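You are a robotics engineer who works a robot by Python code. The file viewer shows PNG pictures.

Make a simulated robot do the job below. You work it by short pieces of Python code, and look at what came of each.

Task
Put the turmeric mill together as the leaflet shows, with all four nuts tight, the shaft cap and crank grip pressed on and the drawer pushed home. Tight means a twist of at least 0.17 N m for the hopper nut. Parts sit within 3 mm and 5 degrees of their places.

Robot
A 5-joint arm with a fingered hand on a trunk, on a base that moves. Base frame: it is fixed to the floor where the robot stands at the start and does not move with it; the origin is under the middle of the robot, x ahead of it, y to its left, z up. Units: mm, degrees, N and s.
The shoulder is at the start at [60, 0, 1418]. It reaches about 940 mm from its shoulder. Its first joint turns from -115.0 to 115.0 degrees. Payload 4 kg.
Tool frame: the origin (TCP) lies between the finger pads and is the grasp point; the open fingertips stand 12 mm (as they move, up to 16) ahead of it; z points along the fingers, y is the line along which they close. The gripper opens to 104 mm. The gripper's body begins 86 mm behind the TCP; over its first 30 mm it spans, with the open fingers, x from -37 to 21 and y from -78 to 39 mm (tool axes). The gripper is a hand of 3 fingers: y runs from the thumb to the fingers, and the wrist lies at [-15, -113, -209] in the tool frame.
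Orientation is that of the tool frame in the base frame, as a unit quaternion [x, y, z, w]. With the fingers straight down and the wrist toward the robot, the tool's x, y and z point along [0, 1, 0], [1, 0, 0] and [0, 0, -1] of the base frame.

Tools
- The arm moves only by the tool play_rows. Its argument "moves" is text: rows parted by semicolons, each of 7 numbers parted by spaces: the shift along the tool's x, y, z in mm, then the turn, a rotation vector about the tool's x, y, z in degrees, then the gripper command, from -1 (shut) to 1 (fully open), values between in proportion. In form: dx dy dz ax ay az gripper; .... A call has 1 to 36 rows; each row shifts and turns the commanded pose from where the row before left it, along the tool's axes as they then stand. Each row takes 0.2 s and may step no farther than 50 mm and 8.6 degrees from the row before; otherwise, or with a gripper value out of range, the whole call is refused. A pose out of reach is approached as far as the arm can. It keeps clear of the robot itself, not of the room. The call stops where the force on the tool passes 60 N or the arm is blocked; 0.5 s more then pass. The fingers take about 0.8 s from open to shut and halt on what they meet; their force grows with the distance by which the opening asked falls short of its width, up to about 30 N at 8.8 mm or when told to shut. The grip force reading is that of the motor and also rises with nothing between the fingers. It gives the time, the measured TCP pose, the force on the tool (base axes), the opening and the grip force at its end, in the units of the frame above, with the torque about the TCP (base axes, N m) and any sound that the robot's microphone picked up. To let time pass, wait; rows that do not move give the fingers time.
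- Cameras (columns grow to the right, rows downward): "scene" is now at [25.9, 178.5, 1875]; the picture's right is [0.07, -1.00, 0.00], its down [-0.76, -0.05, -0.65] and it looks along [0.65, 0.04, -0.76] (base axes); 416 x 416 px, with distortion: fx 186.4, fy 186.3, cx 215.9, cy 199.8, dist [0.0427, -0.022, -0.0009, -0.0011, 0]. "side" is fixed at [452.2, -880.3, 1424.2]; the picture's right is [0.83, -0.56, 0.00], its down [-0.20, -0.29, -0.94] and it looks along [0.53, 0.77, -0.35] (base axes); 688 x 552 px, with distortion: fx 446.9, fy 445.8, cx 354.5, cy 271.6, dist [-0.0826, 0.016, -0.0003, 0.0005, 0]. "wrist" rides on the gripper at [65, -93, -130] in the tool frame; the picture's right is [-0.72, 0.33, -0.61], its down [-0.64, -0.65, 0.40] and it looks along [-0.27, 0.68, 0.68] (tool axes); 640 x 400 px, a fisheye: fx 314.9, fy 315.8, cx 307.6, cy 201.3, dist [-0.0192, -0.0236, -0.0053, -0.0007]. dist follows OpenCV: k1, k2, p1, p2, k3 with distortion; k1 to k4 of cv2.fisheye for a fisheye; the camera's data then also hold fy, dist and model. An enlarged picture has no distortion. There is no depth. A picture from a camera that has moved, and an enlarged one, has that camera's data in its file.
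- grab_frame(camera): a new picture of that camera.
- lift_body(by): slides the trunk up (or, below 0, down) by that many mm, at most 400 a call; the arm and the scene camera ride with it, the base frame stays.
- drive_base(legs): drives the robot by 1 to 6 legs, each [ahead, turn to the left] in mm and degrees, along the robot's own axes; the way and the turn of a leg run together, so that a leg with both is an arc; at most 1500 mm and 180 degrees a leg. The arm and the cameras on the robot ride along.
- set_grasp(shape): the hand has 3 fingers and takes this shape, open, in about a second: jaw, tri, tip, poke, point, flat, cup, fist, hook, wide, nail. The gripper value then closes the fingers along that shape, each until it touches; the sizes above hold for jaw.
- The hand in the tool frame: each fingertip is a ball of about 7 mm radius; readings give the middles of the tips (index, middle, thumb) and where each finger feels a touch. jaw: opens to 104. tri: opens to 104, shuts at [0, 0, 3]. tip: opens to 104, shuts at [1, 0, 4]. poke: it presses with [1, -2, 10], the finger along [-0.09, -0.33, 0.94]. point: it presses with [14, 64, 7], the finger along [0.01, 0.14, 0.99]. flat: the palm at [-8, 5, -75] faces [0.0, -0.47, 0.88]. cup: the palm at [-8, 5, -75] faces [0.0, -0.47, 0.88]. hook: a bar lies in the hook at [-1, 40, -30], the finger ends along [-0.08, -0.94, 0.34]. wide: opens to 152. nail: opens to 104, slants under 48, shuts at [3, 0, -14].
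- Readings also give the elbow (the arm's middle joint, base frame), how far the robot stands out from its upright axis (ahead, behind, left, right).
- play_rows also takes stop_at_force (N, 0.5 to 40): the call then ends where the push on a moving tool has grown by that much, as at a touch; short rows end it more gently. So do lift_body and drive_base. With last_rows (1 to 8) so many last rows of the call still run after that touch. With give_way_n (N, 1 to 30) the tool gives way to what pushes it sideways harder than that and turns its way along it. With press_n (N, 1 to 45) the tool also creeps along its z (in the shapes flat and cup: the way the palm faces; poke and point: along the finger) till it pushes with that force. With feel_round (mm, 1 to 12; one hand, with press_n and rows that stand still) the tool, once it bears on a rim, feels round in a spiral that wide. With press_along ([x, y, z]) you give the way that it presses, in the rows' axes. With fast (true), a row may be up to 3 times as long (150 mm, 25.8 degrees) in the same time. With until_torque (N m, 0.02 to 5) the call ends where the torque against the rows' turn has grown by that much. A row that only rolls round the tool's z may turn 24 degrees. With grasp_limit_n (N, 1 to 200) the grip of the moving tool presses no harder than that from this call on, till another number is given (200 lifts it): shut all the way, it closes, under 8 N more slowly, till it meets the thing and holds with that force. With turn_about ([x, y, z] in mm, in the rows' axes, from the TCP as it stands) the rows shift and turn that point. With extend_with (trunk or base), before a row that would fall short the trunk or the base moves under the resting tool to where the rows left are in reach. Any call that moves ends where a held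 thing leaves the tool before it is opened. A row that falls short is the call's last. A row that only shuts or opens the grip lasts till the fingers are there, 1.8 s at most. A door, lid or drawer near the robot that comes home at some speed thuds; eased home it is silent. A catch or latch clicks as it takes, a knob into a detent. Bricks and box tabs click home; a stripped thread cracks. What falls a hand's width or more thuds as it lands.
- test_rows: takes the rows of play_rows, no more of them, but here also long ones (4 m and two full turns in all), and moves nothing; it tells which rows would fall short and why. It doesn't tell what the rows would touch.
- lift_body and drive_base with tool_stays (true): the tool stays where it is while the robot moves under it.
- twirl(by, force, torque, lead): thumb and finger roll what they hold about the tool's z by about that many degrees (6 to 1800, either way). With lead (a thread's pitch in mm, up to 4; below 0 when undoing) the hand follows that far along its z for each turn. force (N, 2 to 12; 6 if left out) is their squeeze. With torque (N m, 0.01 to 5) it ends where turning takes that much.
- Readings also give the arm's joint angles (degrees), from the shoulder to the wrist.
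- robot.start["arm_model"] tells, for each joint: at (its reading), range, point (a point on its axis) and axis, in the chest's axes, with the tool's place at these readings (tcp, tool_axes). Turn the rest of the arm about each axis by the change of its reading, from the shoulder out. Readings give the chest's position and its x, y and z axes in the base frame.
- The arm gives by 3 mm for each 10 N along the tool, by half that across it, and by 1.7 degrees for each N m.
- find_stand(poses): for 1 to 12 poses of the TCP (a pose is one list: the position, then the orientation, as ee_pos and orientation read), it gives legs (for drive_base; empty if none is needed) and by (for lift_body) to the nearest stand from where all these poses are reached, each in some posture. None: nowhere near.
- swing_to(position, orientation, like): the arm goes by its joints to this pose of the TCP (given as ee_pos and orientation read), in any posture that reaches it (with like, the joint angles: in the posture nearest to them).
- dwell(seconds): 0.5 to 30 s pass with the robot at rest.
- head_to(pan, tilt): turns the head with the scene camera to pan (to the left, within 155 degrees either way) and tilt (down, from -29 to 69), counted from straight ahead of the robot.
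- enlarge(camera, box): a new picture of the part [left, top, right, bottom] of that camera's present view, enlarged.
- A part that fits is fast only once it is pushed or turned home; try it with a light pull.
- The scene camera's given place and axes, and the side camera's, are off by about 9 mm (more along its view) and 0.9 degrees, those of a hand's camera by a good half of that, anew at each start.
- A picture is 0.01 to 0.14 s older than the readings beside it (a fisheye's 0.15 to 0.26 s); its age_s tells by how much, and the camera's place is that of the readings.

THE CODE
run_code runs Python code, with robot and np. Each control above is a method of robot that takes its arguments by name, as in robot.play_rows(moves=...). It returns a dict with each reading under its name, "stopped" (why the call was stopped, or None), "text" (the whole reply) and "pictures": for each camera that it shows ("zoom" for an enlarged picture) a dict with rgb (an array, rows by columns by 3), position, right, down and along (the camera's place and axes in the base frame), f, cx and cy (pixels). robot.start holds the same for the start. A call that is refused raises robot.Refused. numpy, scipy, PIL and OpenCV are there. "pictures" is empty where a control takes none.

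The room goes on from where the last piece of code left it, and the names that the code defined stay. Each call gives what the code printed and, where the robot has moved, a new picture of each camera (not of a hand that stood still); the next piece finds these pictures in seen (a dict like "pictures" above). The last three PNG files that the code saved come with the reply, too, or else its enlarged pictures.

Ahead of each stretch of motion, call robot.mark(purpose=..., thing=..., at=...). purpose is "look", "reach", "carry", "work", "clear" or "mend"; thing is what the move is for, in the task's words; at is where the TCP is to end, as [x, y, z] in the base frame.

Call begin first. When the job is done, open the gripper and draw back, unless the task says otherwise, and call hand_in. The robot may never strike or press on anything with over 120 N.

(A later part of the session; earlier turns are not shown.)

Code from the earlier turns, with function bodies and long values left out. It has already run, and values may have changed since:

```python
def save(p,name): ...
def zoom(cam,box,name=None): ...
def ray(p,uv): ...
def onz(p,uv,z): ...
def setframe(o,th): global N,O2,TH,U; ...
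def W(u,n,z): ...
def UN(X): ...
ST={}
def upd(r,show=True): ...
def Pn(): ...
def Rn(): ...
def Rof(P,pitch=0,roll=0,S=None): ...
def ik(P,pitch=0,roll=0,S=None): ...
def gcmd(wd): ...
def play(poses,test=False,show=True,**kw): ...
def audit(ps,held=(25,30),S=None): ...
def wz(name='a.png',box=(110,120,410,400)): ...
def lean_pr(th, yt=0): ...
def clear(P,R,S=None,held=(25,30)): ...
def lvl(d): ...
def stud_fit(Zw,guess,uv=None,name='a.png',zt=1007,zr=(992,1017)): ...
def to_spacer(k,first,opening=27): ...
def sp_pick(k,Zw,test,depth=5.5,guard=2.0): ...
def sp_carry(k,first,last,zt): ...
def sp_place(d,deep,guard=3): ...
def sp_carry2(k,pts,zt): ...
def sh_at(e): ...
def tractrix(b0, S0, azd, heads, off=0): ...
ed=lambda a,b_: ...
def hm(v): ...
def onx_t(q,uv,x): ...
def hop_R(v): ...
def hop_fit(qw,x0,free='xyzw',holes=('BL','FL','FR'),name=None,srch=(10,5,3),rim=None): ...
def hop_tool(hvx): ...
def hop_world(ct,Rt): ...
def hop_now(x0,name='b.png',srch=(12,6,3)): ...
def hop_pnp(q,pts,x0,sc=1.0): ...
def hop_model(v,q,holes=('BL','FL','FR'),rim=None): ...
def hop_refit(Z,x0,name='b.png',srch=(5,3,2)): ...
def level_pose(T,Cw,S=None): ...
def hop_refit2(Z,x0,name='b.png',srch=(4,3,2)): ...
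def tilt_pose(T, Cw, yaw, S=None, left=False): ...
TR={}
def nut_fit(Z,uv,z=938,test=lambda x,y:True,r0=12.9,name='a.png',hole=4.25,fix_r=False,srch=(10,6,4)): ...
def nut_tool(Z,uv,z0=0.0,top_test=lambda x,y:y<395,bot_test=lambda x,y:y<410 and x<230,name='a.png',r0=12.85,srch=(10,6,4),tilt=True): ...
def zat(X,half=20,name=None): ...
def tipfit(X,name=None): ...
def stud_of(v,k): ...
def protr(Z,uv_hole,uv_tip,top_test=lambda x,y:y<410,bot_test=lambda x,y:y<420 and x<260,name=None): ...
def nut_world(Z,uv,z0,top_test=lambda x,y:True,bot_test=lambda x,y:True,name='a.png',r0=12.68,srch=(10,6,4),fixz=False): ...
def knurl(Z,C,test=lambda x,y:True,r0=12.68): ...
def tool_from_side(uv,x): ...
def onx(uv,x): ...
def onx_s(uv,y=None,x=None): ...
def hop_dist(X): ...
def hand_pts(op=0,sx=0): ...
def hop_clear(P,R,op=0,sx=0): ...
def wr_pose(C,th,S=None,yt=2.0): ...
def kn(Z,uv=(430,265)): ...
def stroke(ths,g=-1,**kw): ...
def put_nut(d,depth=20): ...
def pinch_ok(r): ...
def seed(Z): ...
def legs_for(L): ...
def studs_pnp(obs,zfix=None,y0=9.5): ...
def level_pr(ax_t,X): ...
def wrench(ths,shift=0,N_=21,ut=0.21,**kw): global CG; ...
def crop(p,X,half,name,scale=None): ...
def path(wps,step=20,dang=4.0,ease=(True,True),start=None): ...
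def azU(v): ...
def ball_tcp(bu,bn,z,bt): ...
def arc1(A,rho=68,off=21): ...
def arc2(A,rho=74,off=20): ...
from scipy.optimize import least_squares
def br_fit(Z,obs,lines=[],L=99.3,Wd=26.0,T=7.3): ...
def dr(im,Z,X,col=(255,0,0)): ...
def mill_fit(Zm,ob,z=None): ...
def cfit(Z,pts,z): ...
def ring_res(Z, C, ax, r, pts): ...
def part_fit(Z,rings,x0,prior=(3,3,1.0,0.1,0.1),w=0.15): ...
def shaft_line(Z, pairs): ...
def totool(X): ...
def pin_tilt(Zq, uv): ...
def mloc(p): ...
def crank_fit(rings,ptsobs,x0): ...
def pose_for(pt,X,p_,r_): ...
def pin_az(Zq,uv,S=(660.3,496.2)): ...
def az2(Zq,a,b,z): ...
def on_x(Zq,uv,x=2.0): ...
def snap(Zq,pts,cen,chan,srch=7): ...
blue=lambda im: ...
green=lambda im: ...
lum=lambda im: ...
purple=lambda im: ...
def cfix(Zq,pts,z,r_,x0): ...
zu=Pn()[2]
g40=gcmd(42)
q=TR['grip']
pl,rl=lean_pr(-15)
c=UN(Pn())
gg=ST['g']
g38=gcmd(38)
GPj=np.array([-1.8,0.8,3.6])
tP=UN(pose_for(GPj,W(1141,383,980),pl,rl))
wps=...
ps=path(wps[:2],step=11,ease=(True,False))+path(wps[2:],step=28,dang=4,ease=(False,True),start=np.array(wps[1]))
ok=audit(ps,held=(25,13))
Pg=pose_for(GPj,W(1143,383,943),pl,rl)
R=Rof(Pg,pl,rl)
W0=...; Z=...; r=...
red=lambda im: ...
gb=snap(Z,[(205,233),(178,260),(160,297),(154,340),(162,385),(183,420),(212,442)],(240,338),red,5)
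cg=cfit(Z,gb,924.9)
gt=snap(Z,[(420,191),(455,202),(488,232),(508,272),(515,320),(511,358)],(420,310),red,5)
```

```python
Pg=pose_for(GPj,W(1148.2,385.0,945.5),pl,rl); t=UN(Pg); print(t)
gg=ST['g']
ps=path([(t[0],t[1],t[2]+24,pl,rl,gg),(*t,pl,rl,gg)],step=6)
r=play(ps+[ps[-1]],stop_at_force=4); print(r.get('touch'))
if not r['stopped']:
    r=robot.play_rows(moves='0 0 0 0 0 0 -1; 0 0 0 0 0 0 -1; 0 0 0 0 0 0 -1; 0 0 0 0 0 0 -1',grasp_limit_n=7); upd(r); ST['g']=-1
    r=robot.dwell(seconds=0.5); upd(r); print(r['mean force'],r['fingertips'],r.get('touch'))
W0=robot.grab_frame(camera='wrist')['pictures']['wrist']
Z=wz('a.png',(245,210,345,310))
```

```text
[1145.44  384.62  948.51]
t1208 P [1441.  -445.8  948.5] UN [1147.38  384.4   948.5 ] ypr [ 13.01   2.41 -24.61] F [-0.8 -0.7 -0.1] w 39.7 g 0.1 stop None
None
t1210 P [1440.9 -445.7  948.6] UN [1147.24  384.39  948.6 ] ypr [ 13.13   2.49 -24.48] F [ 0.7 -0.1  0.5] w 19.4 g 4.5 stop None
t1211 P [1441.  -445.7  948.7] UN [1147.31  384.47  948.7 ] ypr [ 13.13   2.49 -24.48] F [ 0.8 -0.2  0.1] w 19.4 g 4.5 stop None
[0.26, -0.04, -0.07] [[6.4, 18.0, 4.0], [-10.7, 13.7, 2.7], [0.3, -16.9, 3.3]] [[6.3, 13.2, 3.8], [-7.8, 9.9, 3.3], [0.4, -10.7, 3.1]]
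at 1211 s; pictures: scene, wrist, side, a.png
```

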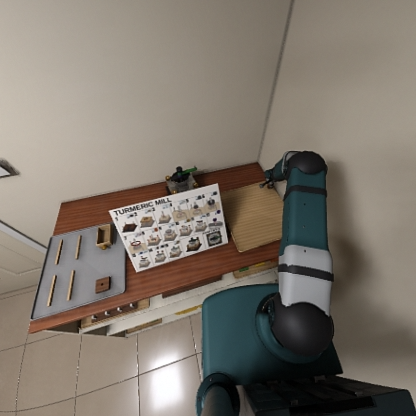

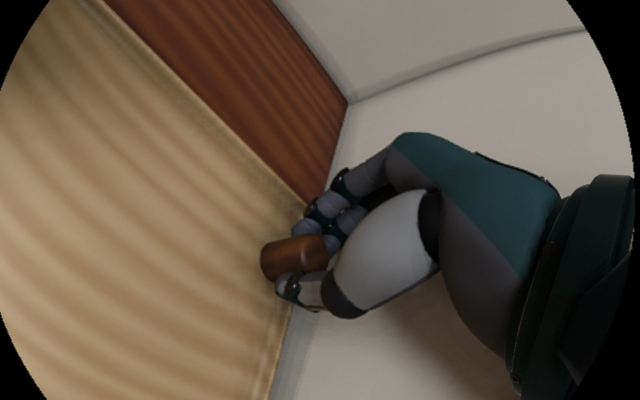

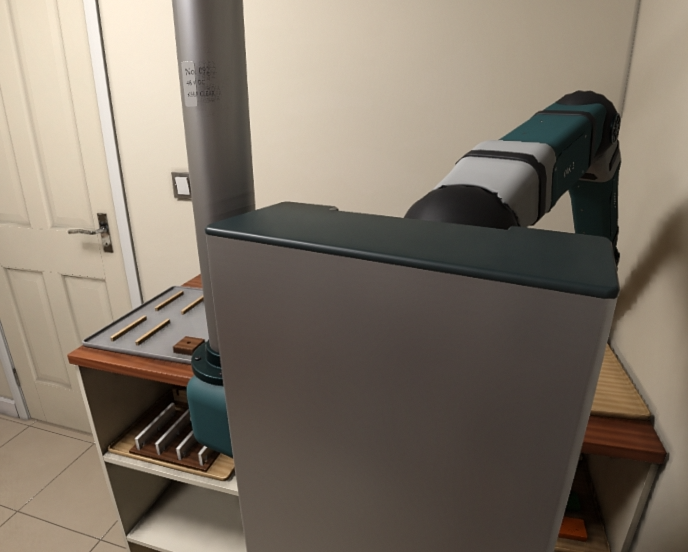

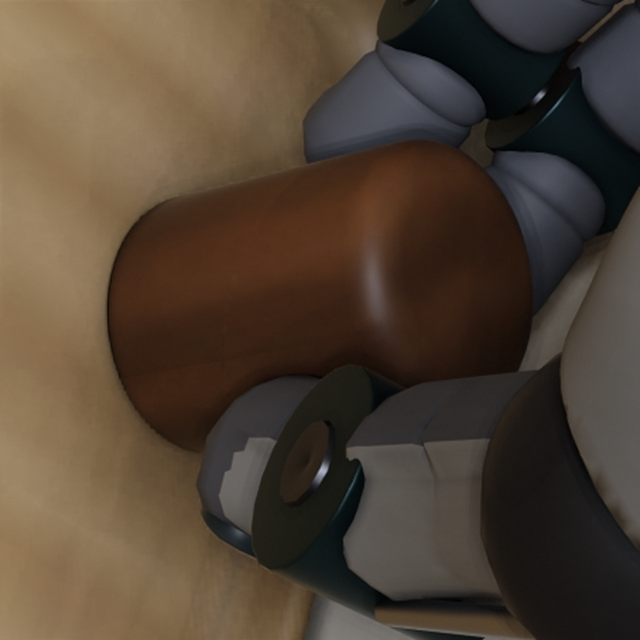

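```python
ZG1=Z
def grip_fit(Z,gb,gt,x0=None,prior=(3,3,1.0,0.1,0.1),sides=None):
    gb=snap(Z,gb,np.mean(gb,0)+[70,0],lambda im: im[...,1]+im[...,2],5); gt=snap(Z,gt,np.mean(gt,0)+[-70,20],lambda im: im[...,2]-im[...,0],5)
    if x0 is None:
        a=Rn().T@np.array([0,0,-1.]); x0=np.r_[GPj-a*10.3,a[0]/a[2],a[1]/a[2]]
    x,(C,ax),fun=part_fit(Z,[(12.35,0,gt),(12.4,30.9,gb)],x0,prior=prior)
    return x,C,ax,C+ax*30.9,fun
gb1=[(158,204),(130,230),(112,270),(107,320),(116,370),(140,415),(180,447)]
gt1=[(425,141),(460,153),(495,185),(520,230),(531,285),(528,340)]
x,C,ax,B,fun=grip_fit(Z,gb1,gt1); print(x.round(3),fun.round(2),UN(B),UN(W(0,0,0)+ax)-UN(W(0,0,0)))
xG1=x; gB_t=totool(B); gA_t=Rn().T@ax
c=UN(Pn())
PIN=np.array([740.6,510.8])
robot.mark(purpose='carry',thing='brown crank grip',at=[float(v) for v in W(*PIN,1101)])
ps0=path([(c[0]-0.5,c[1],962,pl,rl,-1),(c[0]-8,c[1]+1,982,pl,rl,-1)],step=8,ease=(True,False))
r=play(ps0); print(r['fingertips'],r.get('touch'))
if r.get('touch') and all(t is not None for t in r['touch']) and r['width']>15:
    tS=UN(pose_for(gB_t,W(*PIN,1104),pl,rl)); print(tS)
    wps=[(1105,392,1015,pl,rl,-1),(1000,432,1080,pl,rl,-1),(870,480,1124,pl,rl,-1),(tS[0]+35,tS[1]-4,tS[2]+3,pl,rl,-1),(*tS,pl,rl,-1)]
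    ps=path(wps,step=21)
    print(len(ps)); ok=audit(ps,held=(25,26))
    if ok:
        r=play(ps+[ps[-1]]*2); print(r['fingertips'],r.get('touch'))
        r=robot.dwell(seconds=0.5); upd(r)
W0=robot.grab_frame(camera='wrist')['pictures']['wrist']
Z=wz('a.png',(245,210,345,310)); Zh=zat(W(*PIN,1090),30,'b.png'); Zs=zoom('scene',(184,160,200,178),'c.png')
```

```text
[ 0.53  2.61 -6.68  0.2   0.04] [ 0.02 -0.2   0.07  0.18  0.15 -0.33  0.03  0.09  0.02 -0.1  -0.08  0.04  0.18] [1147.61  388.22  924.18] [ 0.07  0.03 -1.  ]
t1212 P [1436.9 -439.2  981.2] UN [1139.71  385.65  981.2 ] ypr [ 13.5    2.31 -23.99] F [-0.4 -0.3  0. ] w 19.4 g 5.3 stop None
[[6.4, 18.0, 4.0], [-10.7, 13.7, 2.7], [0.3, -16.9, 3.3]] [[5.7, 13.0, 3.3], [-7.5, 9.6, 2.4], [-0.3, -11.3, 2.7]]
[ 742.56  507.5  1128.51]
23
rows 23 leaflet gap 70 cam at [ 930.43  459.05 1108.89] D 563..623 wall 35
t1216 P [1340.8 -197.5 1121.8] UN [ 894.34  471.93 1121.8 ] ypr [ 35.55   2.9  -23.94] F [0.  0.9 0.4] w 5.9 g 0.0 stop stopped in row 17: the held thing left the tool; the commanded pose is now the measured one
[[5.5, 10.7, 4.3], [-10.0, 8.7, 3.9], [-0.6, -11.6, 2.6]] None
t1216 P [1338.6 -196.1 1120.9] UN [ 891.84  471.19 1120.9 ] ypr [ 35.01   2.72 -24.4 ] F [-0.8  0.2 -0.4] w 0.1 g 6.9 stop None
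at 1216 s; pictures: scene, wrist, side, a.png, b.png, c.png
```

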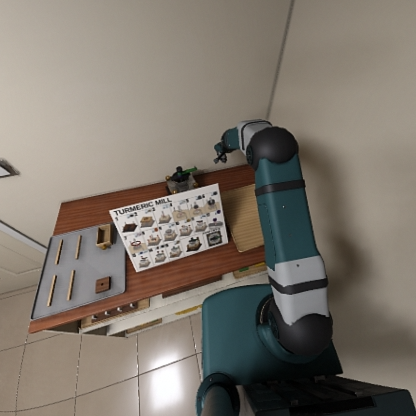

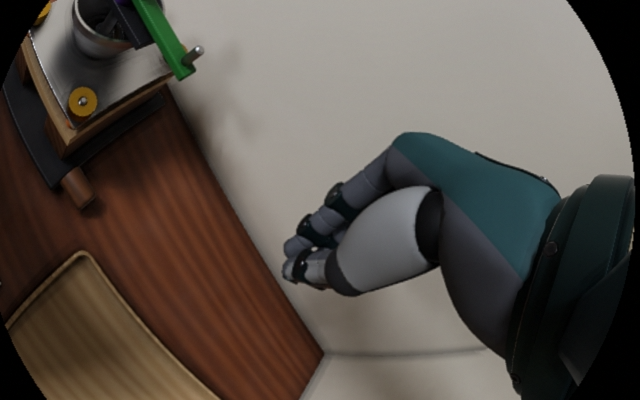

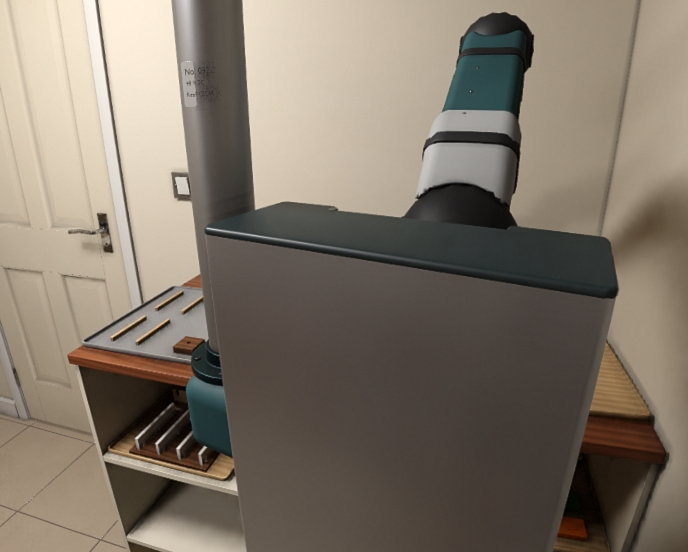

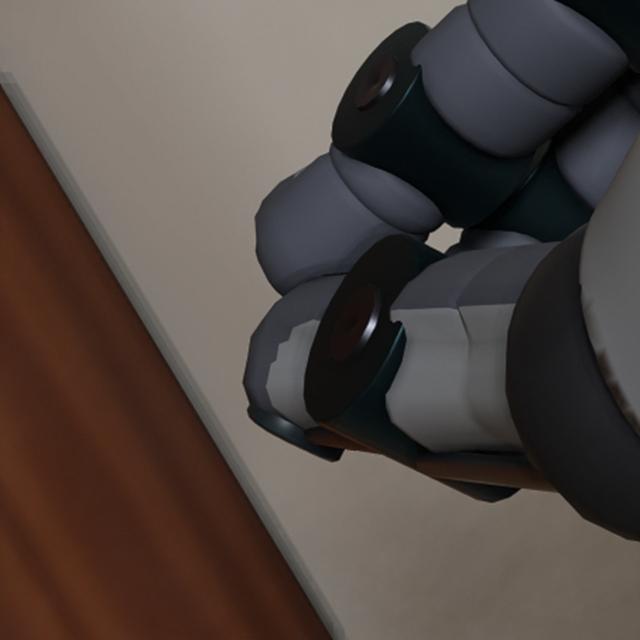

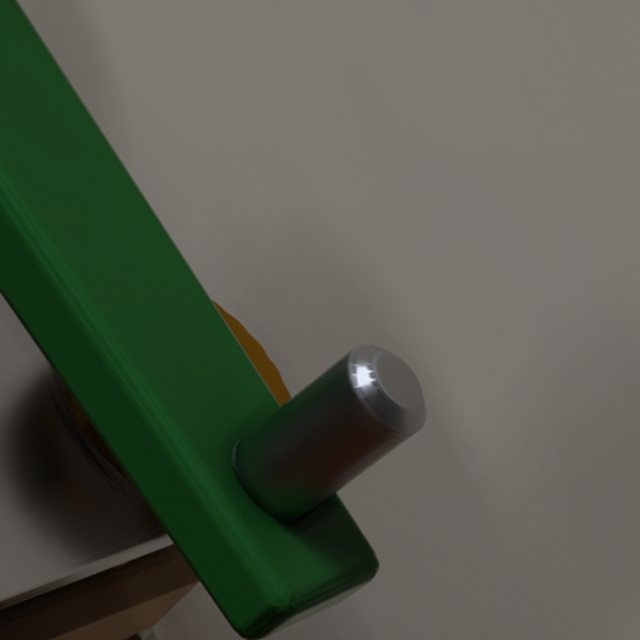

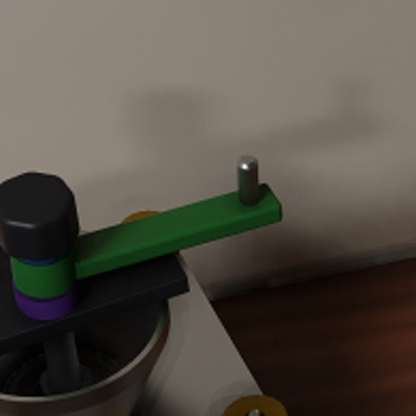

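```python
print(r['text'][-300:])
r=robot.dwell(seconds=1.0); upd(r); print(r.get('heard'))
W0=robot.grab_frame(camera='wrist')['pictures']['wrist']
save(W0,'b.png')
Z=wz('a.png',(35,140,125,230))
Zs=zoom('scene',(160,160,240,240),'c.png')
```

```text
44.5, 1499.5]
trunk travel left (down, up): [-815.0, 175.0]
robot x, y, heading: [709.1, -626.9, 29.0]
stands out: [806.0, 286.0, 326.0, 326.0]
chest position: [708.0, -631.8, 1302.3]
chest axes: [[0.8747, 0.4847, -0.0001], [-0.4847, 0.8747, -0.0002], [0.0, 0.0002, 1.0]]
head pan, tilt: [-5.0, 51.9]
t1217 P [1338.7 -196.4 1120.9] UN [ 892.13  471.07 1120.9 ] ypr [ 35.01   2.72 -24.4 ] F [0.3 0.4 0.3] w 0.1 g 7.3 stop None
None
at 1217 s; pictures: scene, wrist, side, b.png, a.png, c.png
```

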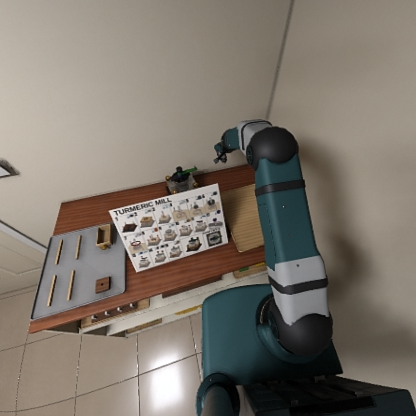

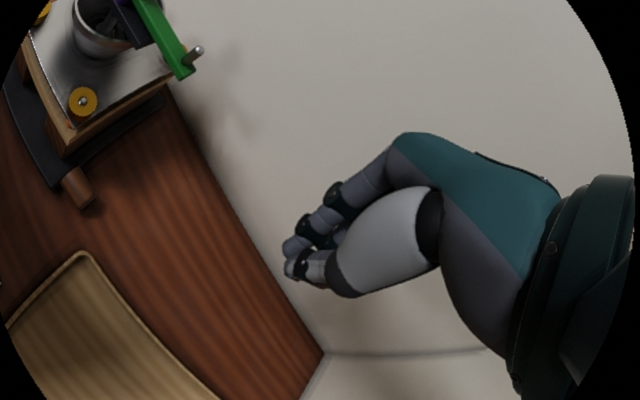

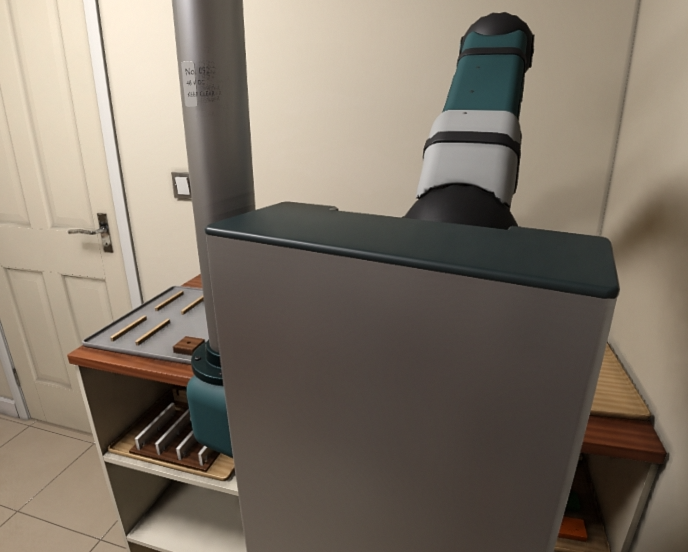

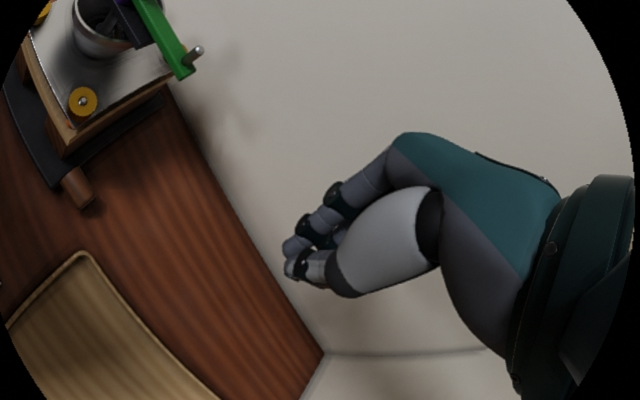

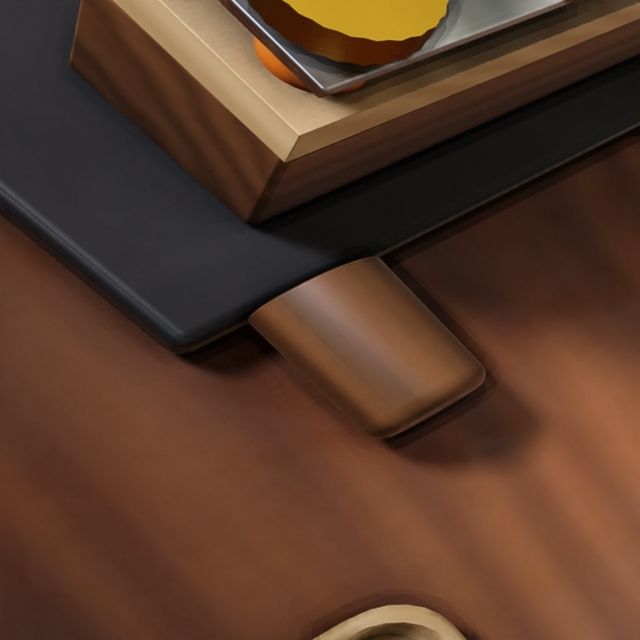

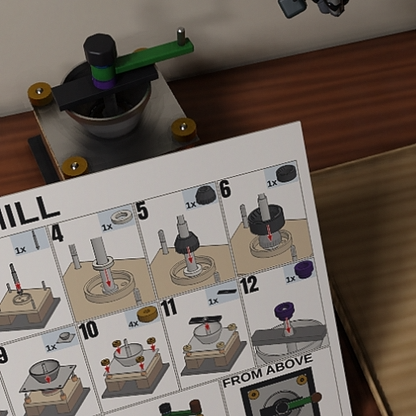

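```python
ZD=Z
A=UN(onz(Z,(310,275),933.6+6)); 
pts=dict(l1=(250,318),l2=(378,257),r1=(380,436),r2=(484,375))
for k,uv in pts.items(): print(k,UN(onz(Z,uv,933.6)).round(1))
print('foot corner',UN(onz(Z,(180,345),929)),UN(onz(Z,(635,128),929)),UN(onz(Z,(5,200),929)))
for th in (-45,-50,-55,-60):
    p_,r_=lean_pr(th); P=W(1000,320,952); R=Rof(P,p_,r_)
    print(th,round(p_,1),round(r_,1),ik(P,p_,r_)[0],'y az',round(azU(R[:,1]),1),'cam',UN(P+R@np.array([65,-93,-130])).round(0),'wrist',UN(P+R@np.array([-15,-113,-209])).round(0),clear(P,R,held=(13,13)))
P=W(788,438,937); print(azU(-Rof(P,0,0)[:,0]),clear(P,Rof(P,0,0),held=(13,13)),ik(P,0,0))
```

```text
l1 [765.1 432.9 933.6]
l2 [761.2 458.4 933.6]
r1 [796.6 437.5 933.6]
r2 [793.2 460.9 933.6]
foot corner [764.93 422.21 929.  ] [748.22 529.48 929.  ] [730.71 416.3  929.  ]
-45 18.6 -59.0 [  3.9   57.4  112.71 -45.72] y az 117.2 cam [920. 174. 998.] wrist [ 930.  157. 1110.] (92.3, 'cam')
-50 22.1 -63.2 [  3.67  59.03 113.49 -51.63] y az 119.7 cam [923. 169. 986.] wrist [ 925.  147. 1098.] (89.1, 'wrist')
-55 25.7 -67.2 [  3.48  60.96 113.92 -57.62] y az 121.9 cam [927. 165. 973.] wrist [ 922.  138. 1084.] (85.6, 'wrist')
-60 29.5 -70.8 [  3.31  63.17 113.97 -63.6 ] y az 123.6 cam [931. 162. 961.] wrist [ 918.  130. 1069.] (82.3, 'wrist')
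1.3493707194271316 (-26.5, 'fore') (array([-13.41,  64.47,  80.4 ,  -1.86]), np.float64(578.405953648479))
at 1217 s; pictures: none, as the robot has not moved
```

```python
Xg=W(786.5,448.3,933.6)
for p_ in (-4,-8,-12,-16,-20):
    for r_ in (-8,0,8):
        P=pose_for(np.array([0.3,-0.3,3.5]),Xg,p_,r_); R=Rof(P,p_,r_); k=ik(P,p_,r_)
        print(p_,r_,clear(P,R,held=(13,13)),'az',round(azU(-R[:,0]),1),'xz',round(np.degrees(np.arcsin(R[2,0])),1),None if k[0] is None else k[0].round(0),round(k[1]))
```

```text
-4 -8 (-7.5, 'fore') az 8.6 xz -4.3 [-14.  67.  73.   7.] 603
-4 0 (-8.7, 'fore') az 1.4 xz 0.0 [-13.  67.  73.   7.] 601
-4 8 (-9.9, 'fore') az -5.7 xz 4.3 [-13.  67.  74.   6.] 600
-8 -8 (3.2, 'fore') az 8.9 xz -3.9 [-14.  68.  68.  14.] 616
-8 0 (2.1, 'fore') az 1.4 xz 0.0 [-13.  68.  69.  14.] 615
-8 8 (0.9, 'fore') az -6.0 xz 3.9 [-13.  68.  69.  14.] 613
-12 -8 (11.9, 'fore') az 9.1 xz -3.4 [-14.  70.  63.  22.] 631
-12 0 (11.0, 'fore') az 1.4 xz 0.0 [-13.  70.  64.  21.] 629
-12 8 (10.0, 'fore') az -6.3 xz 3.4 [-13.  70.  64.  21.] 627
-16 -8 (18.0, 'fore') az 9.4 xz -2.9 [-14.  73.  57.  29.] 646
-16 0 (17.4, 'fore') az 1.4 xz 0.0 [-13.  73.  57.  29.] 644
-16 8 (16.7, 'fore') az -6.5 xz 2.9 [-13.  72.  58.  28.] 642
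-20 -8 (20.4, 'fore') az 9.5 xz -2.3 [-14.  76.  49.  38.] 662
-20 0 (20.2, 'fore') az 1.4 xz 0.0 [-13.  76.  50.  37.] 660
-20 8 (20.1, 'fore') az -6.7 xz 2.3 [-13.  75.  51.  36.] 658
at 1217 s; pictures: none, as the robot has not moved
```

```python
GPt=np.array([0.3,-0.3,3.5]); pp,rr_=-10.7,-5.0
g34=gcmd(35)
Ph=pose_for(GPt,W(786.5,448.3,966),pp,rr_); t=UN(Ph); print(t)
robot.mark(purpose='mend',thing='brown crank grip (fallen; pick it up)',at=[float(v) for v in pose_for(GPt,Xg,pp,rr_)])
r=robot.set_grasp(shape='tip'); upd(r); ST['g']=1
wps=[(850,458,1065,-5,-14,gcmd(50)),(803,448,1005,-10,-7,g34),(t[0],t[1],t[2],pp,rr_,g34)]
ps=path(wps,step=20,dang=3.5); ok=audit(ps,held=(13,13))
print([clear(p[0],p[1],held=(13,13))[0] for p in ps])
if min(clear(p[0],p[1],held=(13,13))[0] for p in ps)>6:
    r=play(ps+[ps[-1]]*3,stop_at_force=None) if False else play(ps+[ps[-1]]*3)
    print(r['fingertips'])
    W0=robot.grab_frame(camera='wrist')['pictures']['wrist']
    Z=zat(W(780,447,936),42,'a.png')
```

```text
[786.57 449.26 969.39]
t1218 P [1338.7 -196.3 1120.9] UN [ 892.05  471.14 1120.9 ] ypr [ 35.01   2.72 -24.4 ] F [0.  0.7 0.6] w 92.2 g 0.1 stop None
rows 13 leaflet gap 32 fore at [786.57 449.26 969.39] D 588..619 wall 67
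[70.3, 69.0, 68.1, 67.3, 66.7, 66.5, 66.6, 67.5, 69.5, 61.5, 50.0, 38.1, 32.0]
t1222 P [1253.2 -131.2  969.7] UN [786.81 449.42 969.7 ] ypr [ 42.58 -10.53  -5.44] F [-0.3 -0.1 -0.2] w 36.1 g 0.1 stop None
[[1.1, 25.0, 4.1], [-8.5, -3.8, -46.6], [-0.1, -25.8, 3.0]]
at 1222 s; pictures: scene, wrist, side, a.png
```

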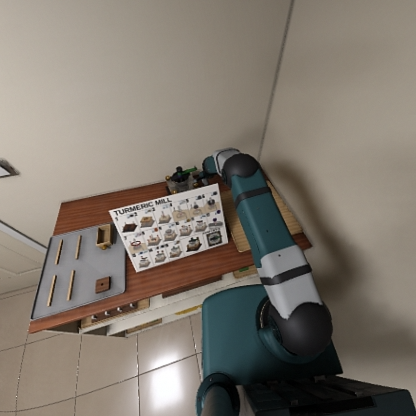

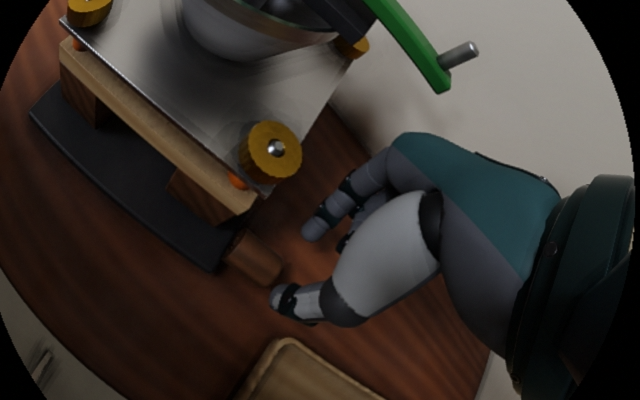

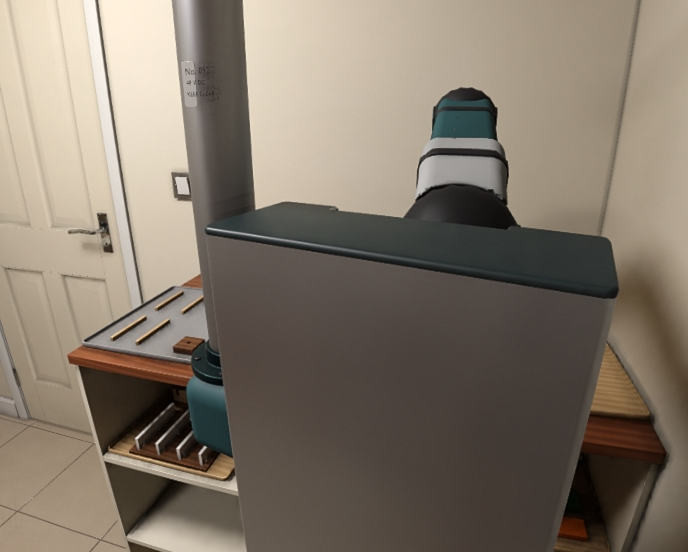

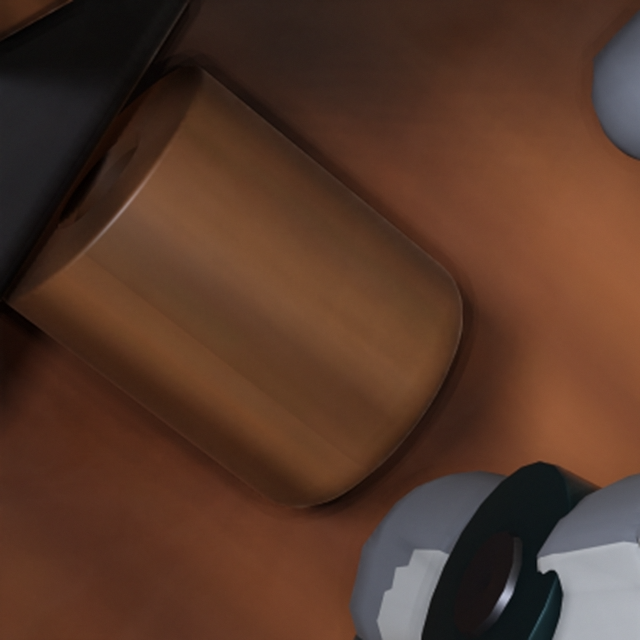

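```python
le=[(198,68),(188,108),(160,160),(120,212),(75,262),(30,292)]
re2=[(462,300),(457,348),(430,405),(385,460),(335,498)]
sil=[(250,104),(400,225),(70,350),(230,472)]
def lying_fit(Z,zax):
    p0=np.array(Z['position'],float)
    def geo(v):
        a=np.radians(v[2]); ax=U*np.cos(a)+N*np.sin(a); return W(v[0],v[1],zax),ax
    def res(v):
        B,ax=geo(v); o=ring_res3(Z,B,ax,12.4,le)+ring_res3(Z,B+ax*30.9,ax,12.35,re2)
        for uv in sil:
            d=ray(Z,uv); n=np.cross(d,ax); n/=np.linalg.norm(n); o.append(abs((B-p0)@n)-12.4)
        return np.array(o)
    s=least_squares(res,[763,446,6]); return s.x,s.fun
def ring_res3(Z,C,ax,r_,pts):
    a=np.cross(ax,[0,0,1.0]); 
    if np.linalg.norm(a)<0.1: a=np.cross(ax,[1.0,0,0])
    a/=np.linalg.norm(a); b=np.cross(ax,a); t=np.linspace(0,2*np.pi,720); X=C+r_*(np.outer(np.cos(t),a)+np.outer(np.sin(t),b))-np.array(Z['position'],float)
    o=[]
    for uv in pts:
        d=ray(Z,uv); d=d/np.linalg.norm(d); o.append(np.linalg.norm(np.cross(X,d),axis=1).min())
    return o
for zax in (932,933.6,935.5):
    v,fun=lying_fit(Z,zax); print(zax,v.round(2),fun.round(2))
v,fun=lying_fit(Z,933.6)
a=np.radians(v[2]); gpu=v[:2]+23.5*np.array([np.cos(a),np.sin(a)]); print('pinch point',gpu)
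for r_ in (-8,-5,-2):
    P=pose_for(GPt,W(*gpu,933.6),pp,r_); print(r_,azU(-Rof(P,pp,r_)[:,0]),clear(P,Rof(P,pp,r_),held=(13,13)))
```

```text
932 [759.05 442.49   7.05] [0.09 0.13 0.08 0.07 0.17 0.21 0.5  0.02 0.29 0.2  0.07 0.27 0.31 0.01 0.23]
933.6 [762.35 443.29   4.59] [ 2.52  0.12  1.69  2.16  1.51  0.82  0.8   3.    3.39  3.3   2.62 -0.66  0.07  0.68  0.17]
935.5 [762.9  442.13   6.94] [ 3.02  0.65  1.05  1.35  0.55  1.76  0.89  2.66  4.59  4.21  1.14 -0.37 -0.29  0.17  0.35]
pinch point [785.77 445.17]
-8 9.123038112413989 (8.4, 'fore')
-5 6.253359741009613 (8.0, 'fore')
-2 3.391278673452244 (7.6, 'fore')
at 1222 s; pictures: none, as the robot has not moved
```

```python
def lying_fit(Z,zax,v0):
    p0=np.array(Z['position'],float)
    def res(v):
        a=np.radians(v[2]); ax=U*np.cos(a)+N*np.sin(a); B=W(v[0],v[1],zax)
        o=ring_res3(Z,B,ax,12.4,le)+ring_res3(Z,B+ax*30.9,ax,12.35,re2)
        for uv in sil:
            d=ray(Z,uv); n=np.cross(d,ax); n/=np.linalg.norm(n); o.append(abs((B-p0)@n)-12.4)
        return np.array(o)
    s=least_squares(res,v0,diff_step=1e-4); return s.x,s.fun
for zax in (930.5,932,933.6):
    v,fun=lying_fit(Z,zax,[759,442.5-(zax-932)*0.6,7]); print(zax,v.round(2),np.abs(fun).mean().round(2))
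print('foot edge',UN(onz(Z,(150,62),929)),UN(onz(Z,(10,288),929)))
a=np.radians(v[2]); gpu=v[:2]+23.5*np.array([np.cos(a),np.sin(a)])+np.array([0,0.3]); print('pinch point',gpu)
rr_=-5.5; gg=ST['g']
t=UN(pose_for(GPt,W(*gpu,933.6),pp,rr_))
ps=path([(t[0],t[1],t[2]+20,pp,rr_,gg),(t[0],t[1],t[2]+4,pp,rr_,gg)],step=5,ease=(True,False))+path([(t[0],t[1],t[2]-1.5,pp,rr_,gg)],step=1.2,ease=(False,False),start=np.array([t[0],t[1],t[2]+4,pp,rr_,gg]))
print(t,min(clear(p[0],p[1],held=(13,13))[0] for p in ps))
r=play(ps+[ps[-1]],stop_at_force=2); print(r['fingertips'],r.get('touch'))
r=robot.dwell(seconds=0.5); upd(r); print(r['mean force'],r.get('touch'))
W0=robot.grab_frame(camera='wrist')['pictures']['wrist']
Z=wz('a.png',(240,205,350,315))
```

```text
930.5 [759.52 443.16   6.77] 0.23
932 [759.05 442.48   7.05] 0.18
933.6 [758.56 441.81   7.19] 0.18
foot edge [755.88 454.45 929.  ] [760.07 431.64 929.  ]
pinch point [781.88 445.05]
[781.91 446.02 936.99] 7.1
t1225 P [1248.1 -129.9  936.9] UN [782.48 446.43 936.9 ] ypr [ 43.28 -10.44  -5.23] F [-0.1  0.2  0.7] w 36.3 g 0.0 stop stopped in row 13: the force on the tool changed by as much as was asked; the commanded pose now lies on the row's line, as far along as the tool got
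[[-0.6, 24.1, 3.2], [-8.5, -3.8, -46.6], [-0.1, -25.8, 3.0]] [[3.6, 26.2, 12.4], None, None]
t1226 P [1248.2 -129.9  937.1] UN [782.54 446.5  937.1 ] ypr [ 43.28 -10.44  -5.23] F [-0.9 -0.4  1. ] w 34.7 g 0.0 stop None
[-0.18, -0.15, 1.09] [[2.9, 25.8, 11.8], None, None]
at 1226 s; pictures: scene, wrist, side, a.png
```

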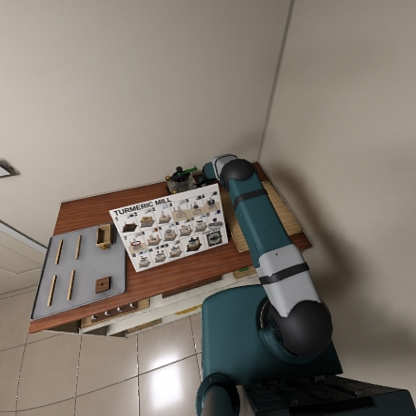

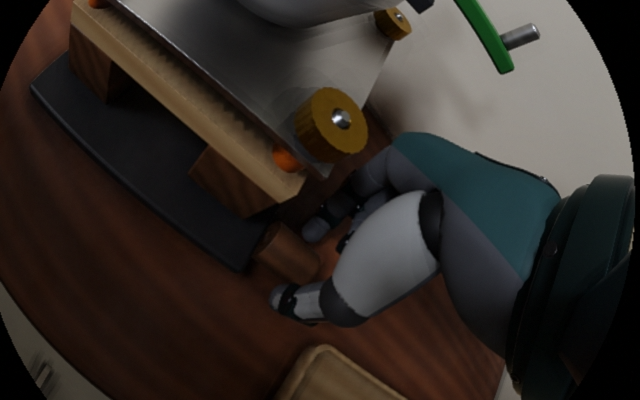

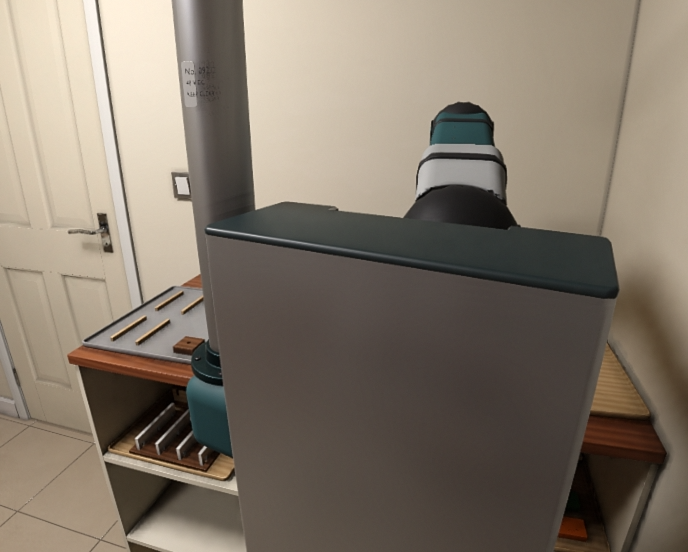

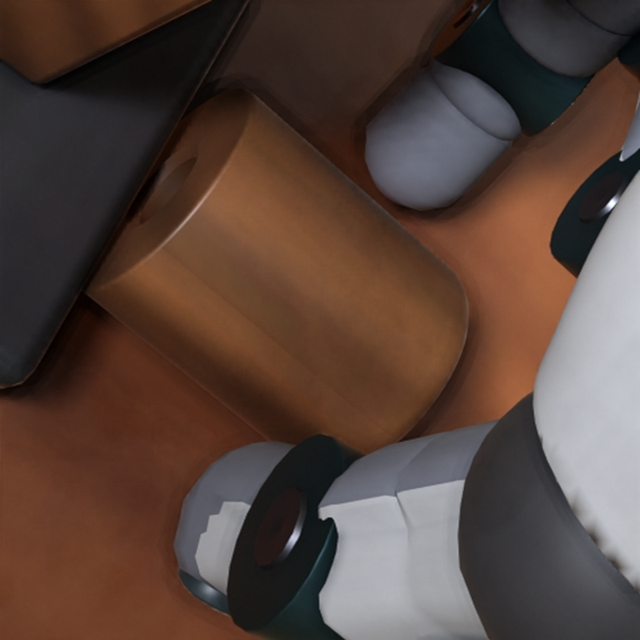

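```python
r=robot.play_rows(moves='0 0 0 0 0 0 -1; 0 0 0 0 0 0 -1; 0 0 0 0 0 0 -1; 0 0 0 0 0 0 -1; 0 0 0 0 0 0 -1',grasp_limit_n=4.5); upd(r); ST['g']=-1
r=robot.dwell(seconds=0.5); upd(r); print(r['mean force'],r['fingertips'],r.get('touch'))
W0=robot.grab_frame(camera='wrist')['pictures']['wrist']
Za=wz('a.png',(240,205,350,315))
c=UN(Pn())
if r.get('touch') and r['touch'][0] is not None and r['touch'][2] is not None:
    ps=path([(c[0]+2,c[1],c[2]+6,pp,rr_,-1),(c[0]+6,c[1],c[2]+18,pp,rr_,-1)],step=6)
    r=play(ps+[ps[-1]]*2); print(r['fingertips'],r.get('touch'))
    r=robot.dwell(seconds=0.5); upd(r); print(r['fingertips'],r.get('touch'))
    W0=robot.grab_frame(camera='wrist')['pictures']['wrist']
    Z=wz('b.png',(240,205,350,315))
```

```text
t1227 P [1248.4 -130.   936.6] UN [782.75 446.59 936.6 ] ypr [ 43.13 -10.55  -5.35] F [ 0.3 -0.1 -0.1] w 21.9 g 4.6 stop None
t1228 P [1248.4 -130.   936.6] UN [782.75 446.59 936.6 ] ypr [ 43.13 -10.55  -5.35] F [ 0.  -0.1 -0.3] w 21.9 g 3.9 stop None
[0.15, 0.15, 0.33] [[-0.3, 15.0, 3.6], [-9.1, -2.6, -55.3], [0.1, -19.6, 3.0]] [[-0.2, 10.3, 3.4], None, [0.1, -13.1, 3.3]]
t1229 P [1252.1 -132.7  954.8] UN [787.22 447.61 954.8 ] ypr [ 42.68 -10.43  -5.33] F [-0.5  1.  -0.6] w 21.9 g 4.4 stop None
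[[-0.3, 15.0, 3.6], [-9.1, -2.6, -55.3], [0.1, -19.6, 3.0]] [[-0.1, 9.5, 3.1], None, [-0.1, -14.0, 3.2]]
t1230 P [1252.1 -132.7  954.8] UN [787.22 447.61 954.8 ] ypr [ 43.   -10.48  -5.08] F [0.5 0.8 0. ] w 21.9 g 4.6 stop None
[[-0.3, 15.0, 3.6], [-9.1, -2.6, -55.3], [0.1, -19.6, 3.0]] [[-0.2, 10.3, 3.0], None, [0.4, -14.4, 3.0]]
at 1230 s; pictures: scene, wrist, side, a.png, b.png
```

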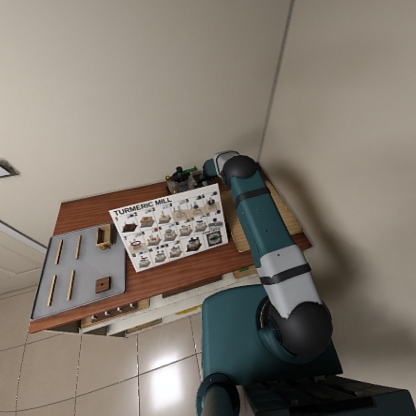

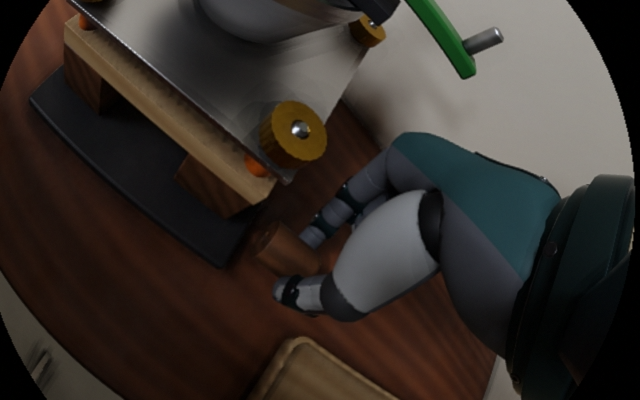

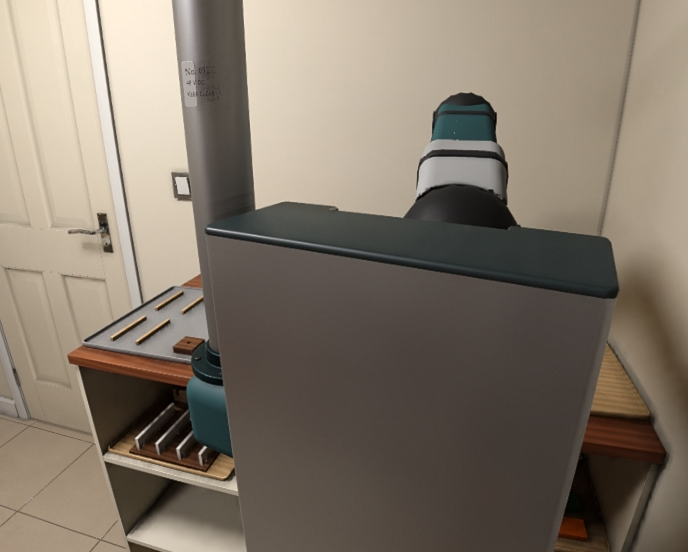

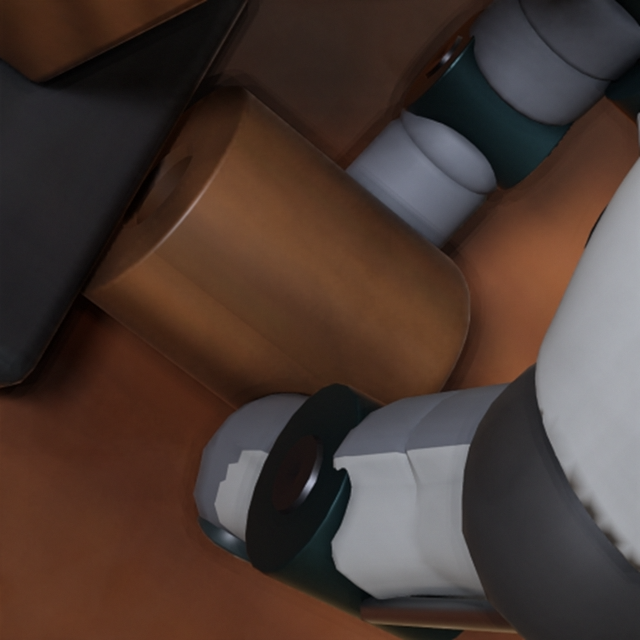

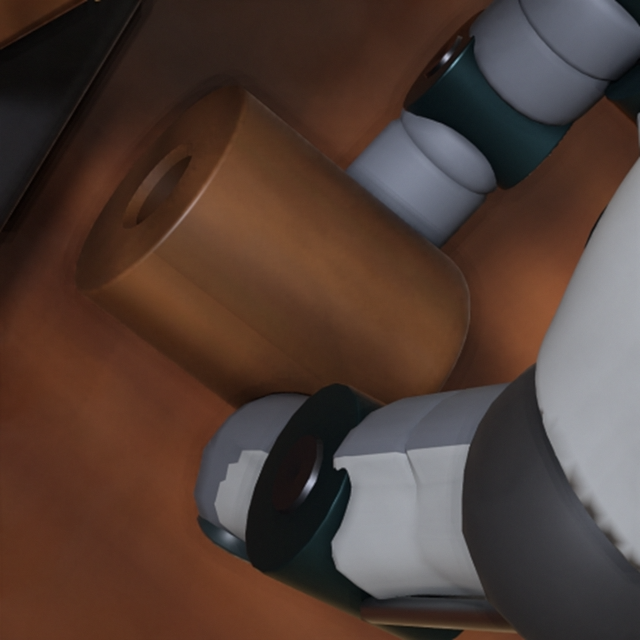

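```python
ZG2=Z
p55,r55=lean_pr(-55); p20,r20=lean_pr(-18); p38,r38=lean_pr(-38)
c=UN(Pn())
wps=[(830,447,968,-9,-5,-1),(900,435,975,-4,-6,-1),(965,400,977,1.5,r20*0.7,-1),(1000,360,975,p38*0.8,r38*0.9,-1),(1010,332,966,p55,r55,-1)]
ps=path(wps,step=15,dang=4.2); print(len(ps)); audit(ps,held=(24,20))
gap=[clear(p[0],p[1],held=(24,20))[0] for p in ps]; print(gap)
print([round(UN(p[0]+p[1]@np.array([65,-93,-130]))[2]) for p in ps])
print(ik(ps[-1][0],p55,r55))
if min(gap)>10 and len(ps)<=34:
    robot.mark(purpose='mend',thing='brown crank grip (stand it up on the tray)',at=[float(v) for v in W(1000,335,950)])
    r=play(ps+[ps[-1]]*2); print(r['fingertips'],r.get('touch'))
    W0=robot.grab_frame(camera='wrist')['pictures']['wrist']
    Z=wz('b.png',(240,205,350,315))
    Zs=zoom('scene',(225,180,285,240),'c.png')
```

```text
30
rows 30 leaflet gap 22 fore at [794.   447.59 957.41] D 447..618 wall 80
[22.2, 26.4, 31.2, 36.2, 41.3, 46.6, 52.4, 58.6, 65.5, 72.2, 73.4, 72.3, 71.5, 71.5, 71.5, 71.9, 73.0, 74.8, 76.6, 79.0, 81.7, 84.7, 87.8, 90.8, 94.0, 97.3, 97.4, 95.9, 94.1, 92.9]
[1099, 1104, 1107, 1109, 1109, 1110, 1109, 1108, 1107, 1105, 1103, 1101, 1098, 1095, 1091, 1086, 1082, 1077, 1072, 1067, 1061, 1055, 1048, 1041, 1033, 1024, 1014, 1003, 993, 987]
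(array([  4.11,  59.17, 112.6 , -54.51]), np.float64(447.42971074919274))
t1236 P [1311.7 -378.2  966.5] UN [1011.48  331.3   966.5 ] ypr [ 24.85  25.67 -67.26] F [-0.3  1.4 -0.2] w 21.7 g 4.5 stop None
[[-0.6, 16.7, 3.8], [-8.8, -3.0, -55.7], [0.1, -19.6, 3.0]] [[0.2, 10.2, 3.1], None, [0.0, -13.7, 2.8]]
at 1236 s; pictures: scene, wrist, side, b.png, c.png
```

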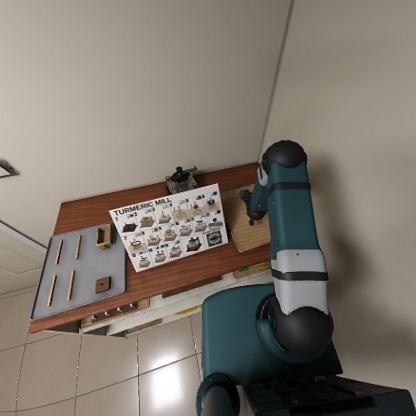

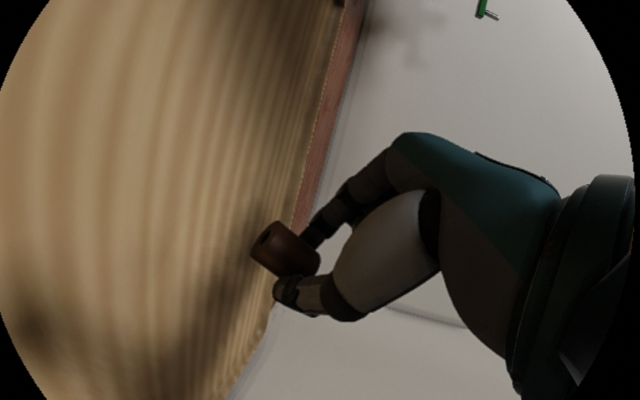

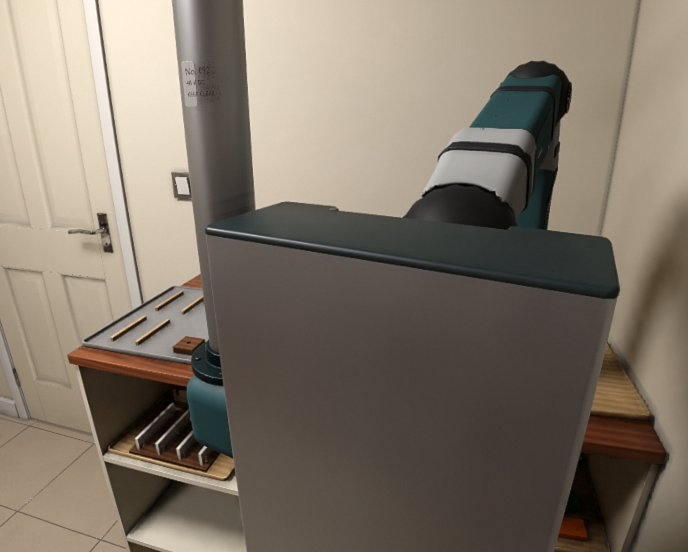

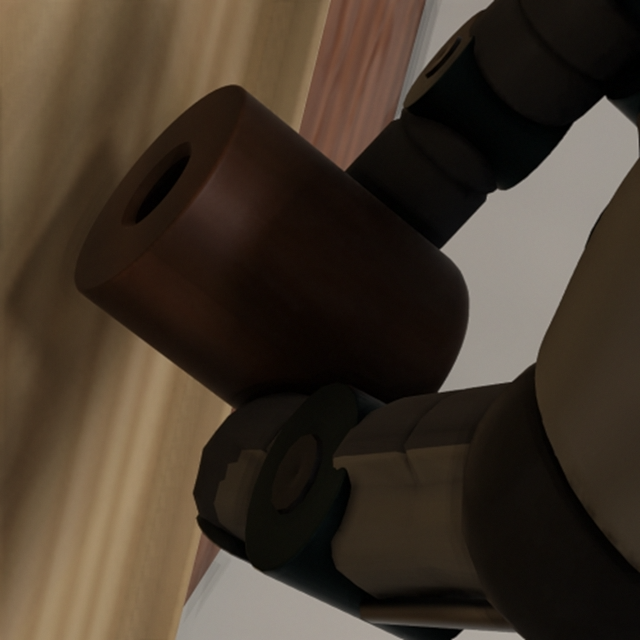

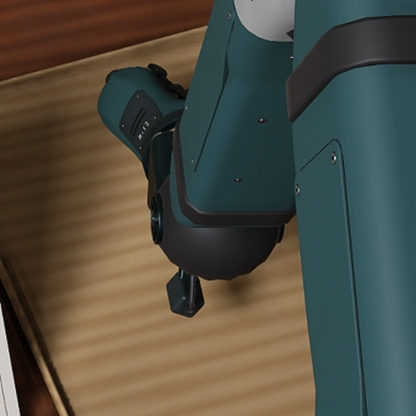

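```python
bring=[(235,85),(195,102),(150,148),(105,210),(80,255),(77,280),(95,291),(135,262),(185,212),(222,160),(244,110)]
tring=[(462,275),(469,310),(460,352),(440,388)]
sil=[(280,120),(400,218),(130,326),(215,390)]
def cyl_fit(Z,bring,tring,sil,x0,L=30.9):
    p0=np.array(Z['position'],float); P,R=Pn(),Rn(); a0=x0[3:]/np.linalg.norm(x0[3:]); e1=np.cross(a0,[0,1,0.]); e1/=np.linalg.norm(e1); e2=np.cross(a0,e1)
    def geo(v):
        ax=a0+e1*v[3]/100+e2*v[4]/100; ax/=np.linalg.norm(ax); return P+R@v[:3],R@ax
    def res(v):
        B,ax=geo(v); o=ring_res3(Z,B,ax,12.4,bring)+ring_res3(Z,B+ax*L,ax,12.35,tring)
        for uv in sil:
            d=ray(Z,uv); n=np.cross(d,ax); n/=np.linalg.norm(n); o.append(abs((B-p0)@n)-12.4)
        return np.r_[np.array(o),(v[:3]-x0[:3])*0.05]
    from scipy.optimize import minimize
    s=minimize(lambda v:(res(v)**2).sum(),np.r_[x0[:3],0,0],method='Powell',options=dict(xtol=1e-2,ftol=1e-4)); 
    s=minimize(lambda v:(res(v)**2).sum(),s.x,method='Nelder-Mead',options=dict(xatol=1e-2,fatol=1e-4,maxfev=1500))
    return s.x,geo(s.x),res(s.x)
v,(B,ax),fun=cyl_fit(Z,bring,tring,sil,np.array([23.5,-1.5,3.3,-1,0,-0.035]))
print(v.round(2),np.abs(fun).mean().round(2),'axis tool',(Rn().T@ax).round(3),'tilt',np.degrees(np.arccos(ax[2])).round(1))
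dn=np.array([0,0,-1.])-ax*(-ax[2]); dn/=np.linalg.norm(dn); Q=B+dn*12.4; G=Pn()+Rn()@np.array([0,-1.8,3.2])
print('Q',UN(Q),'G',UN(G),'B',UN(B)); k=np.cross(ax,[0,0,1.]); k/=np.linalg.norm(k); print('hinge vs y',k@Rn()[:,1])
```

```text
[23.16  0.86  5.66 -5.32 -2.02] 0.11 axis tool [-1.    0.02  0.02] tilt 36.0
Q [1012.05  333.04  936.98] G [1014.66  331.12  964.67] B [1003.67  327.52  944.27]
hinge vs y -0.9993093577723299
at 1236 s; pictures: none, as the robot has not moved
```

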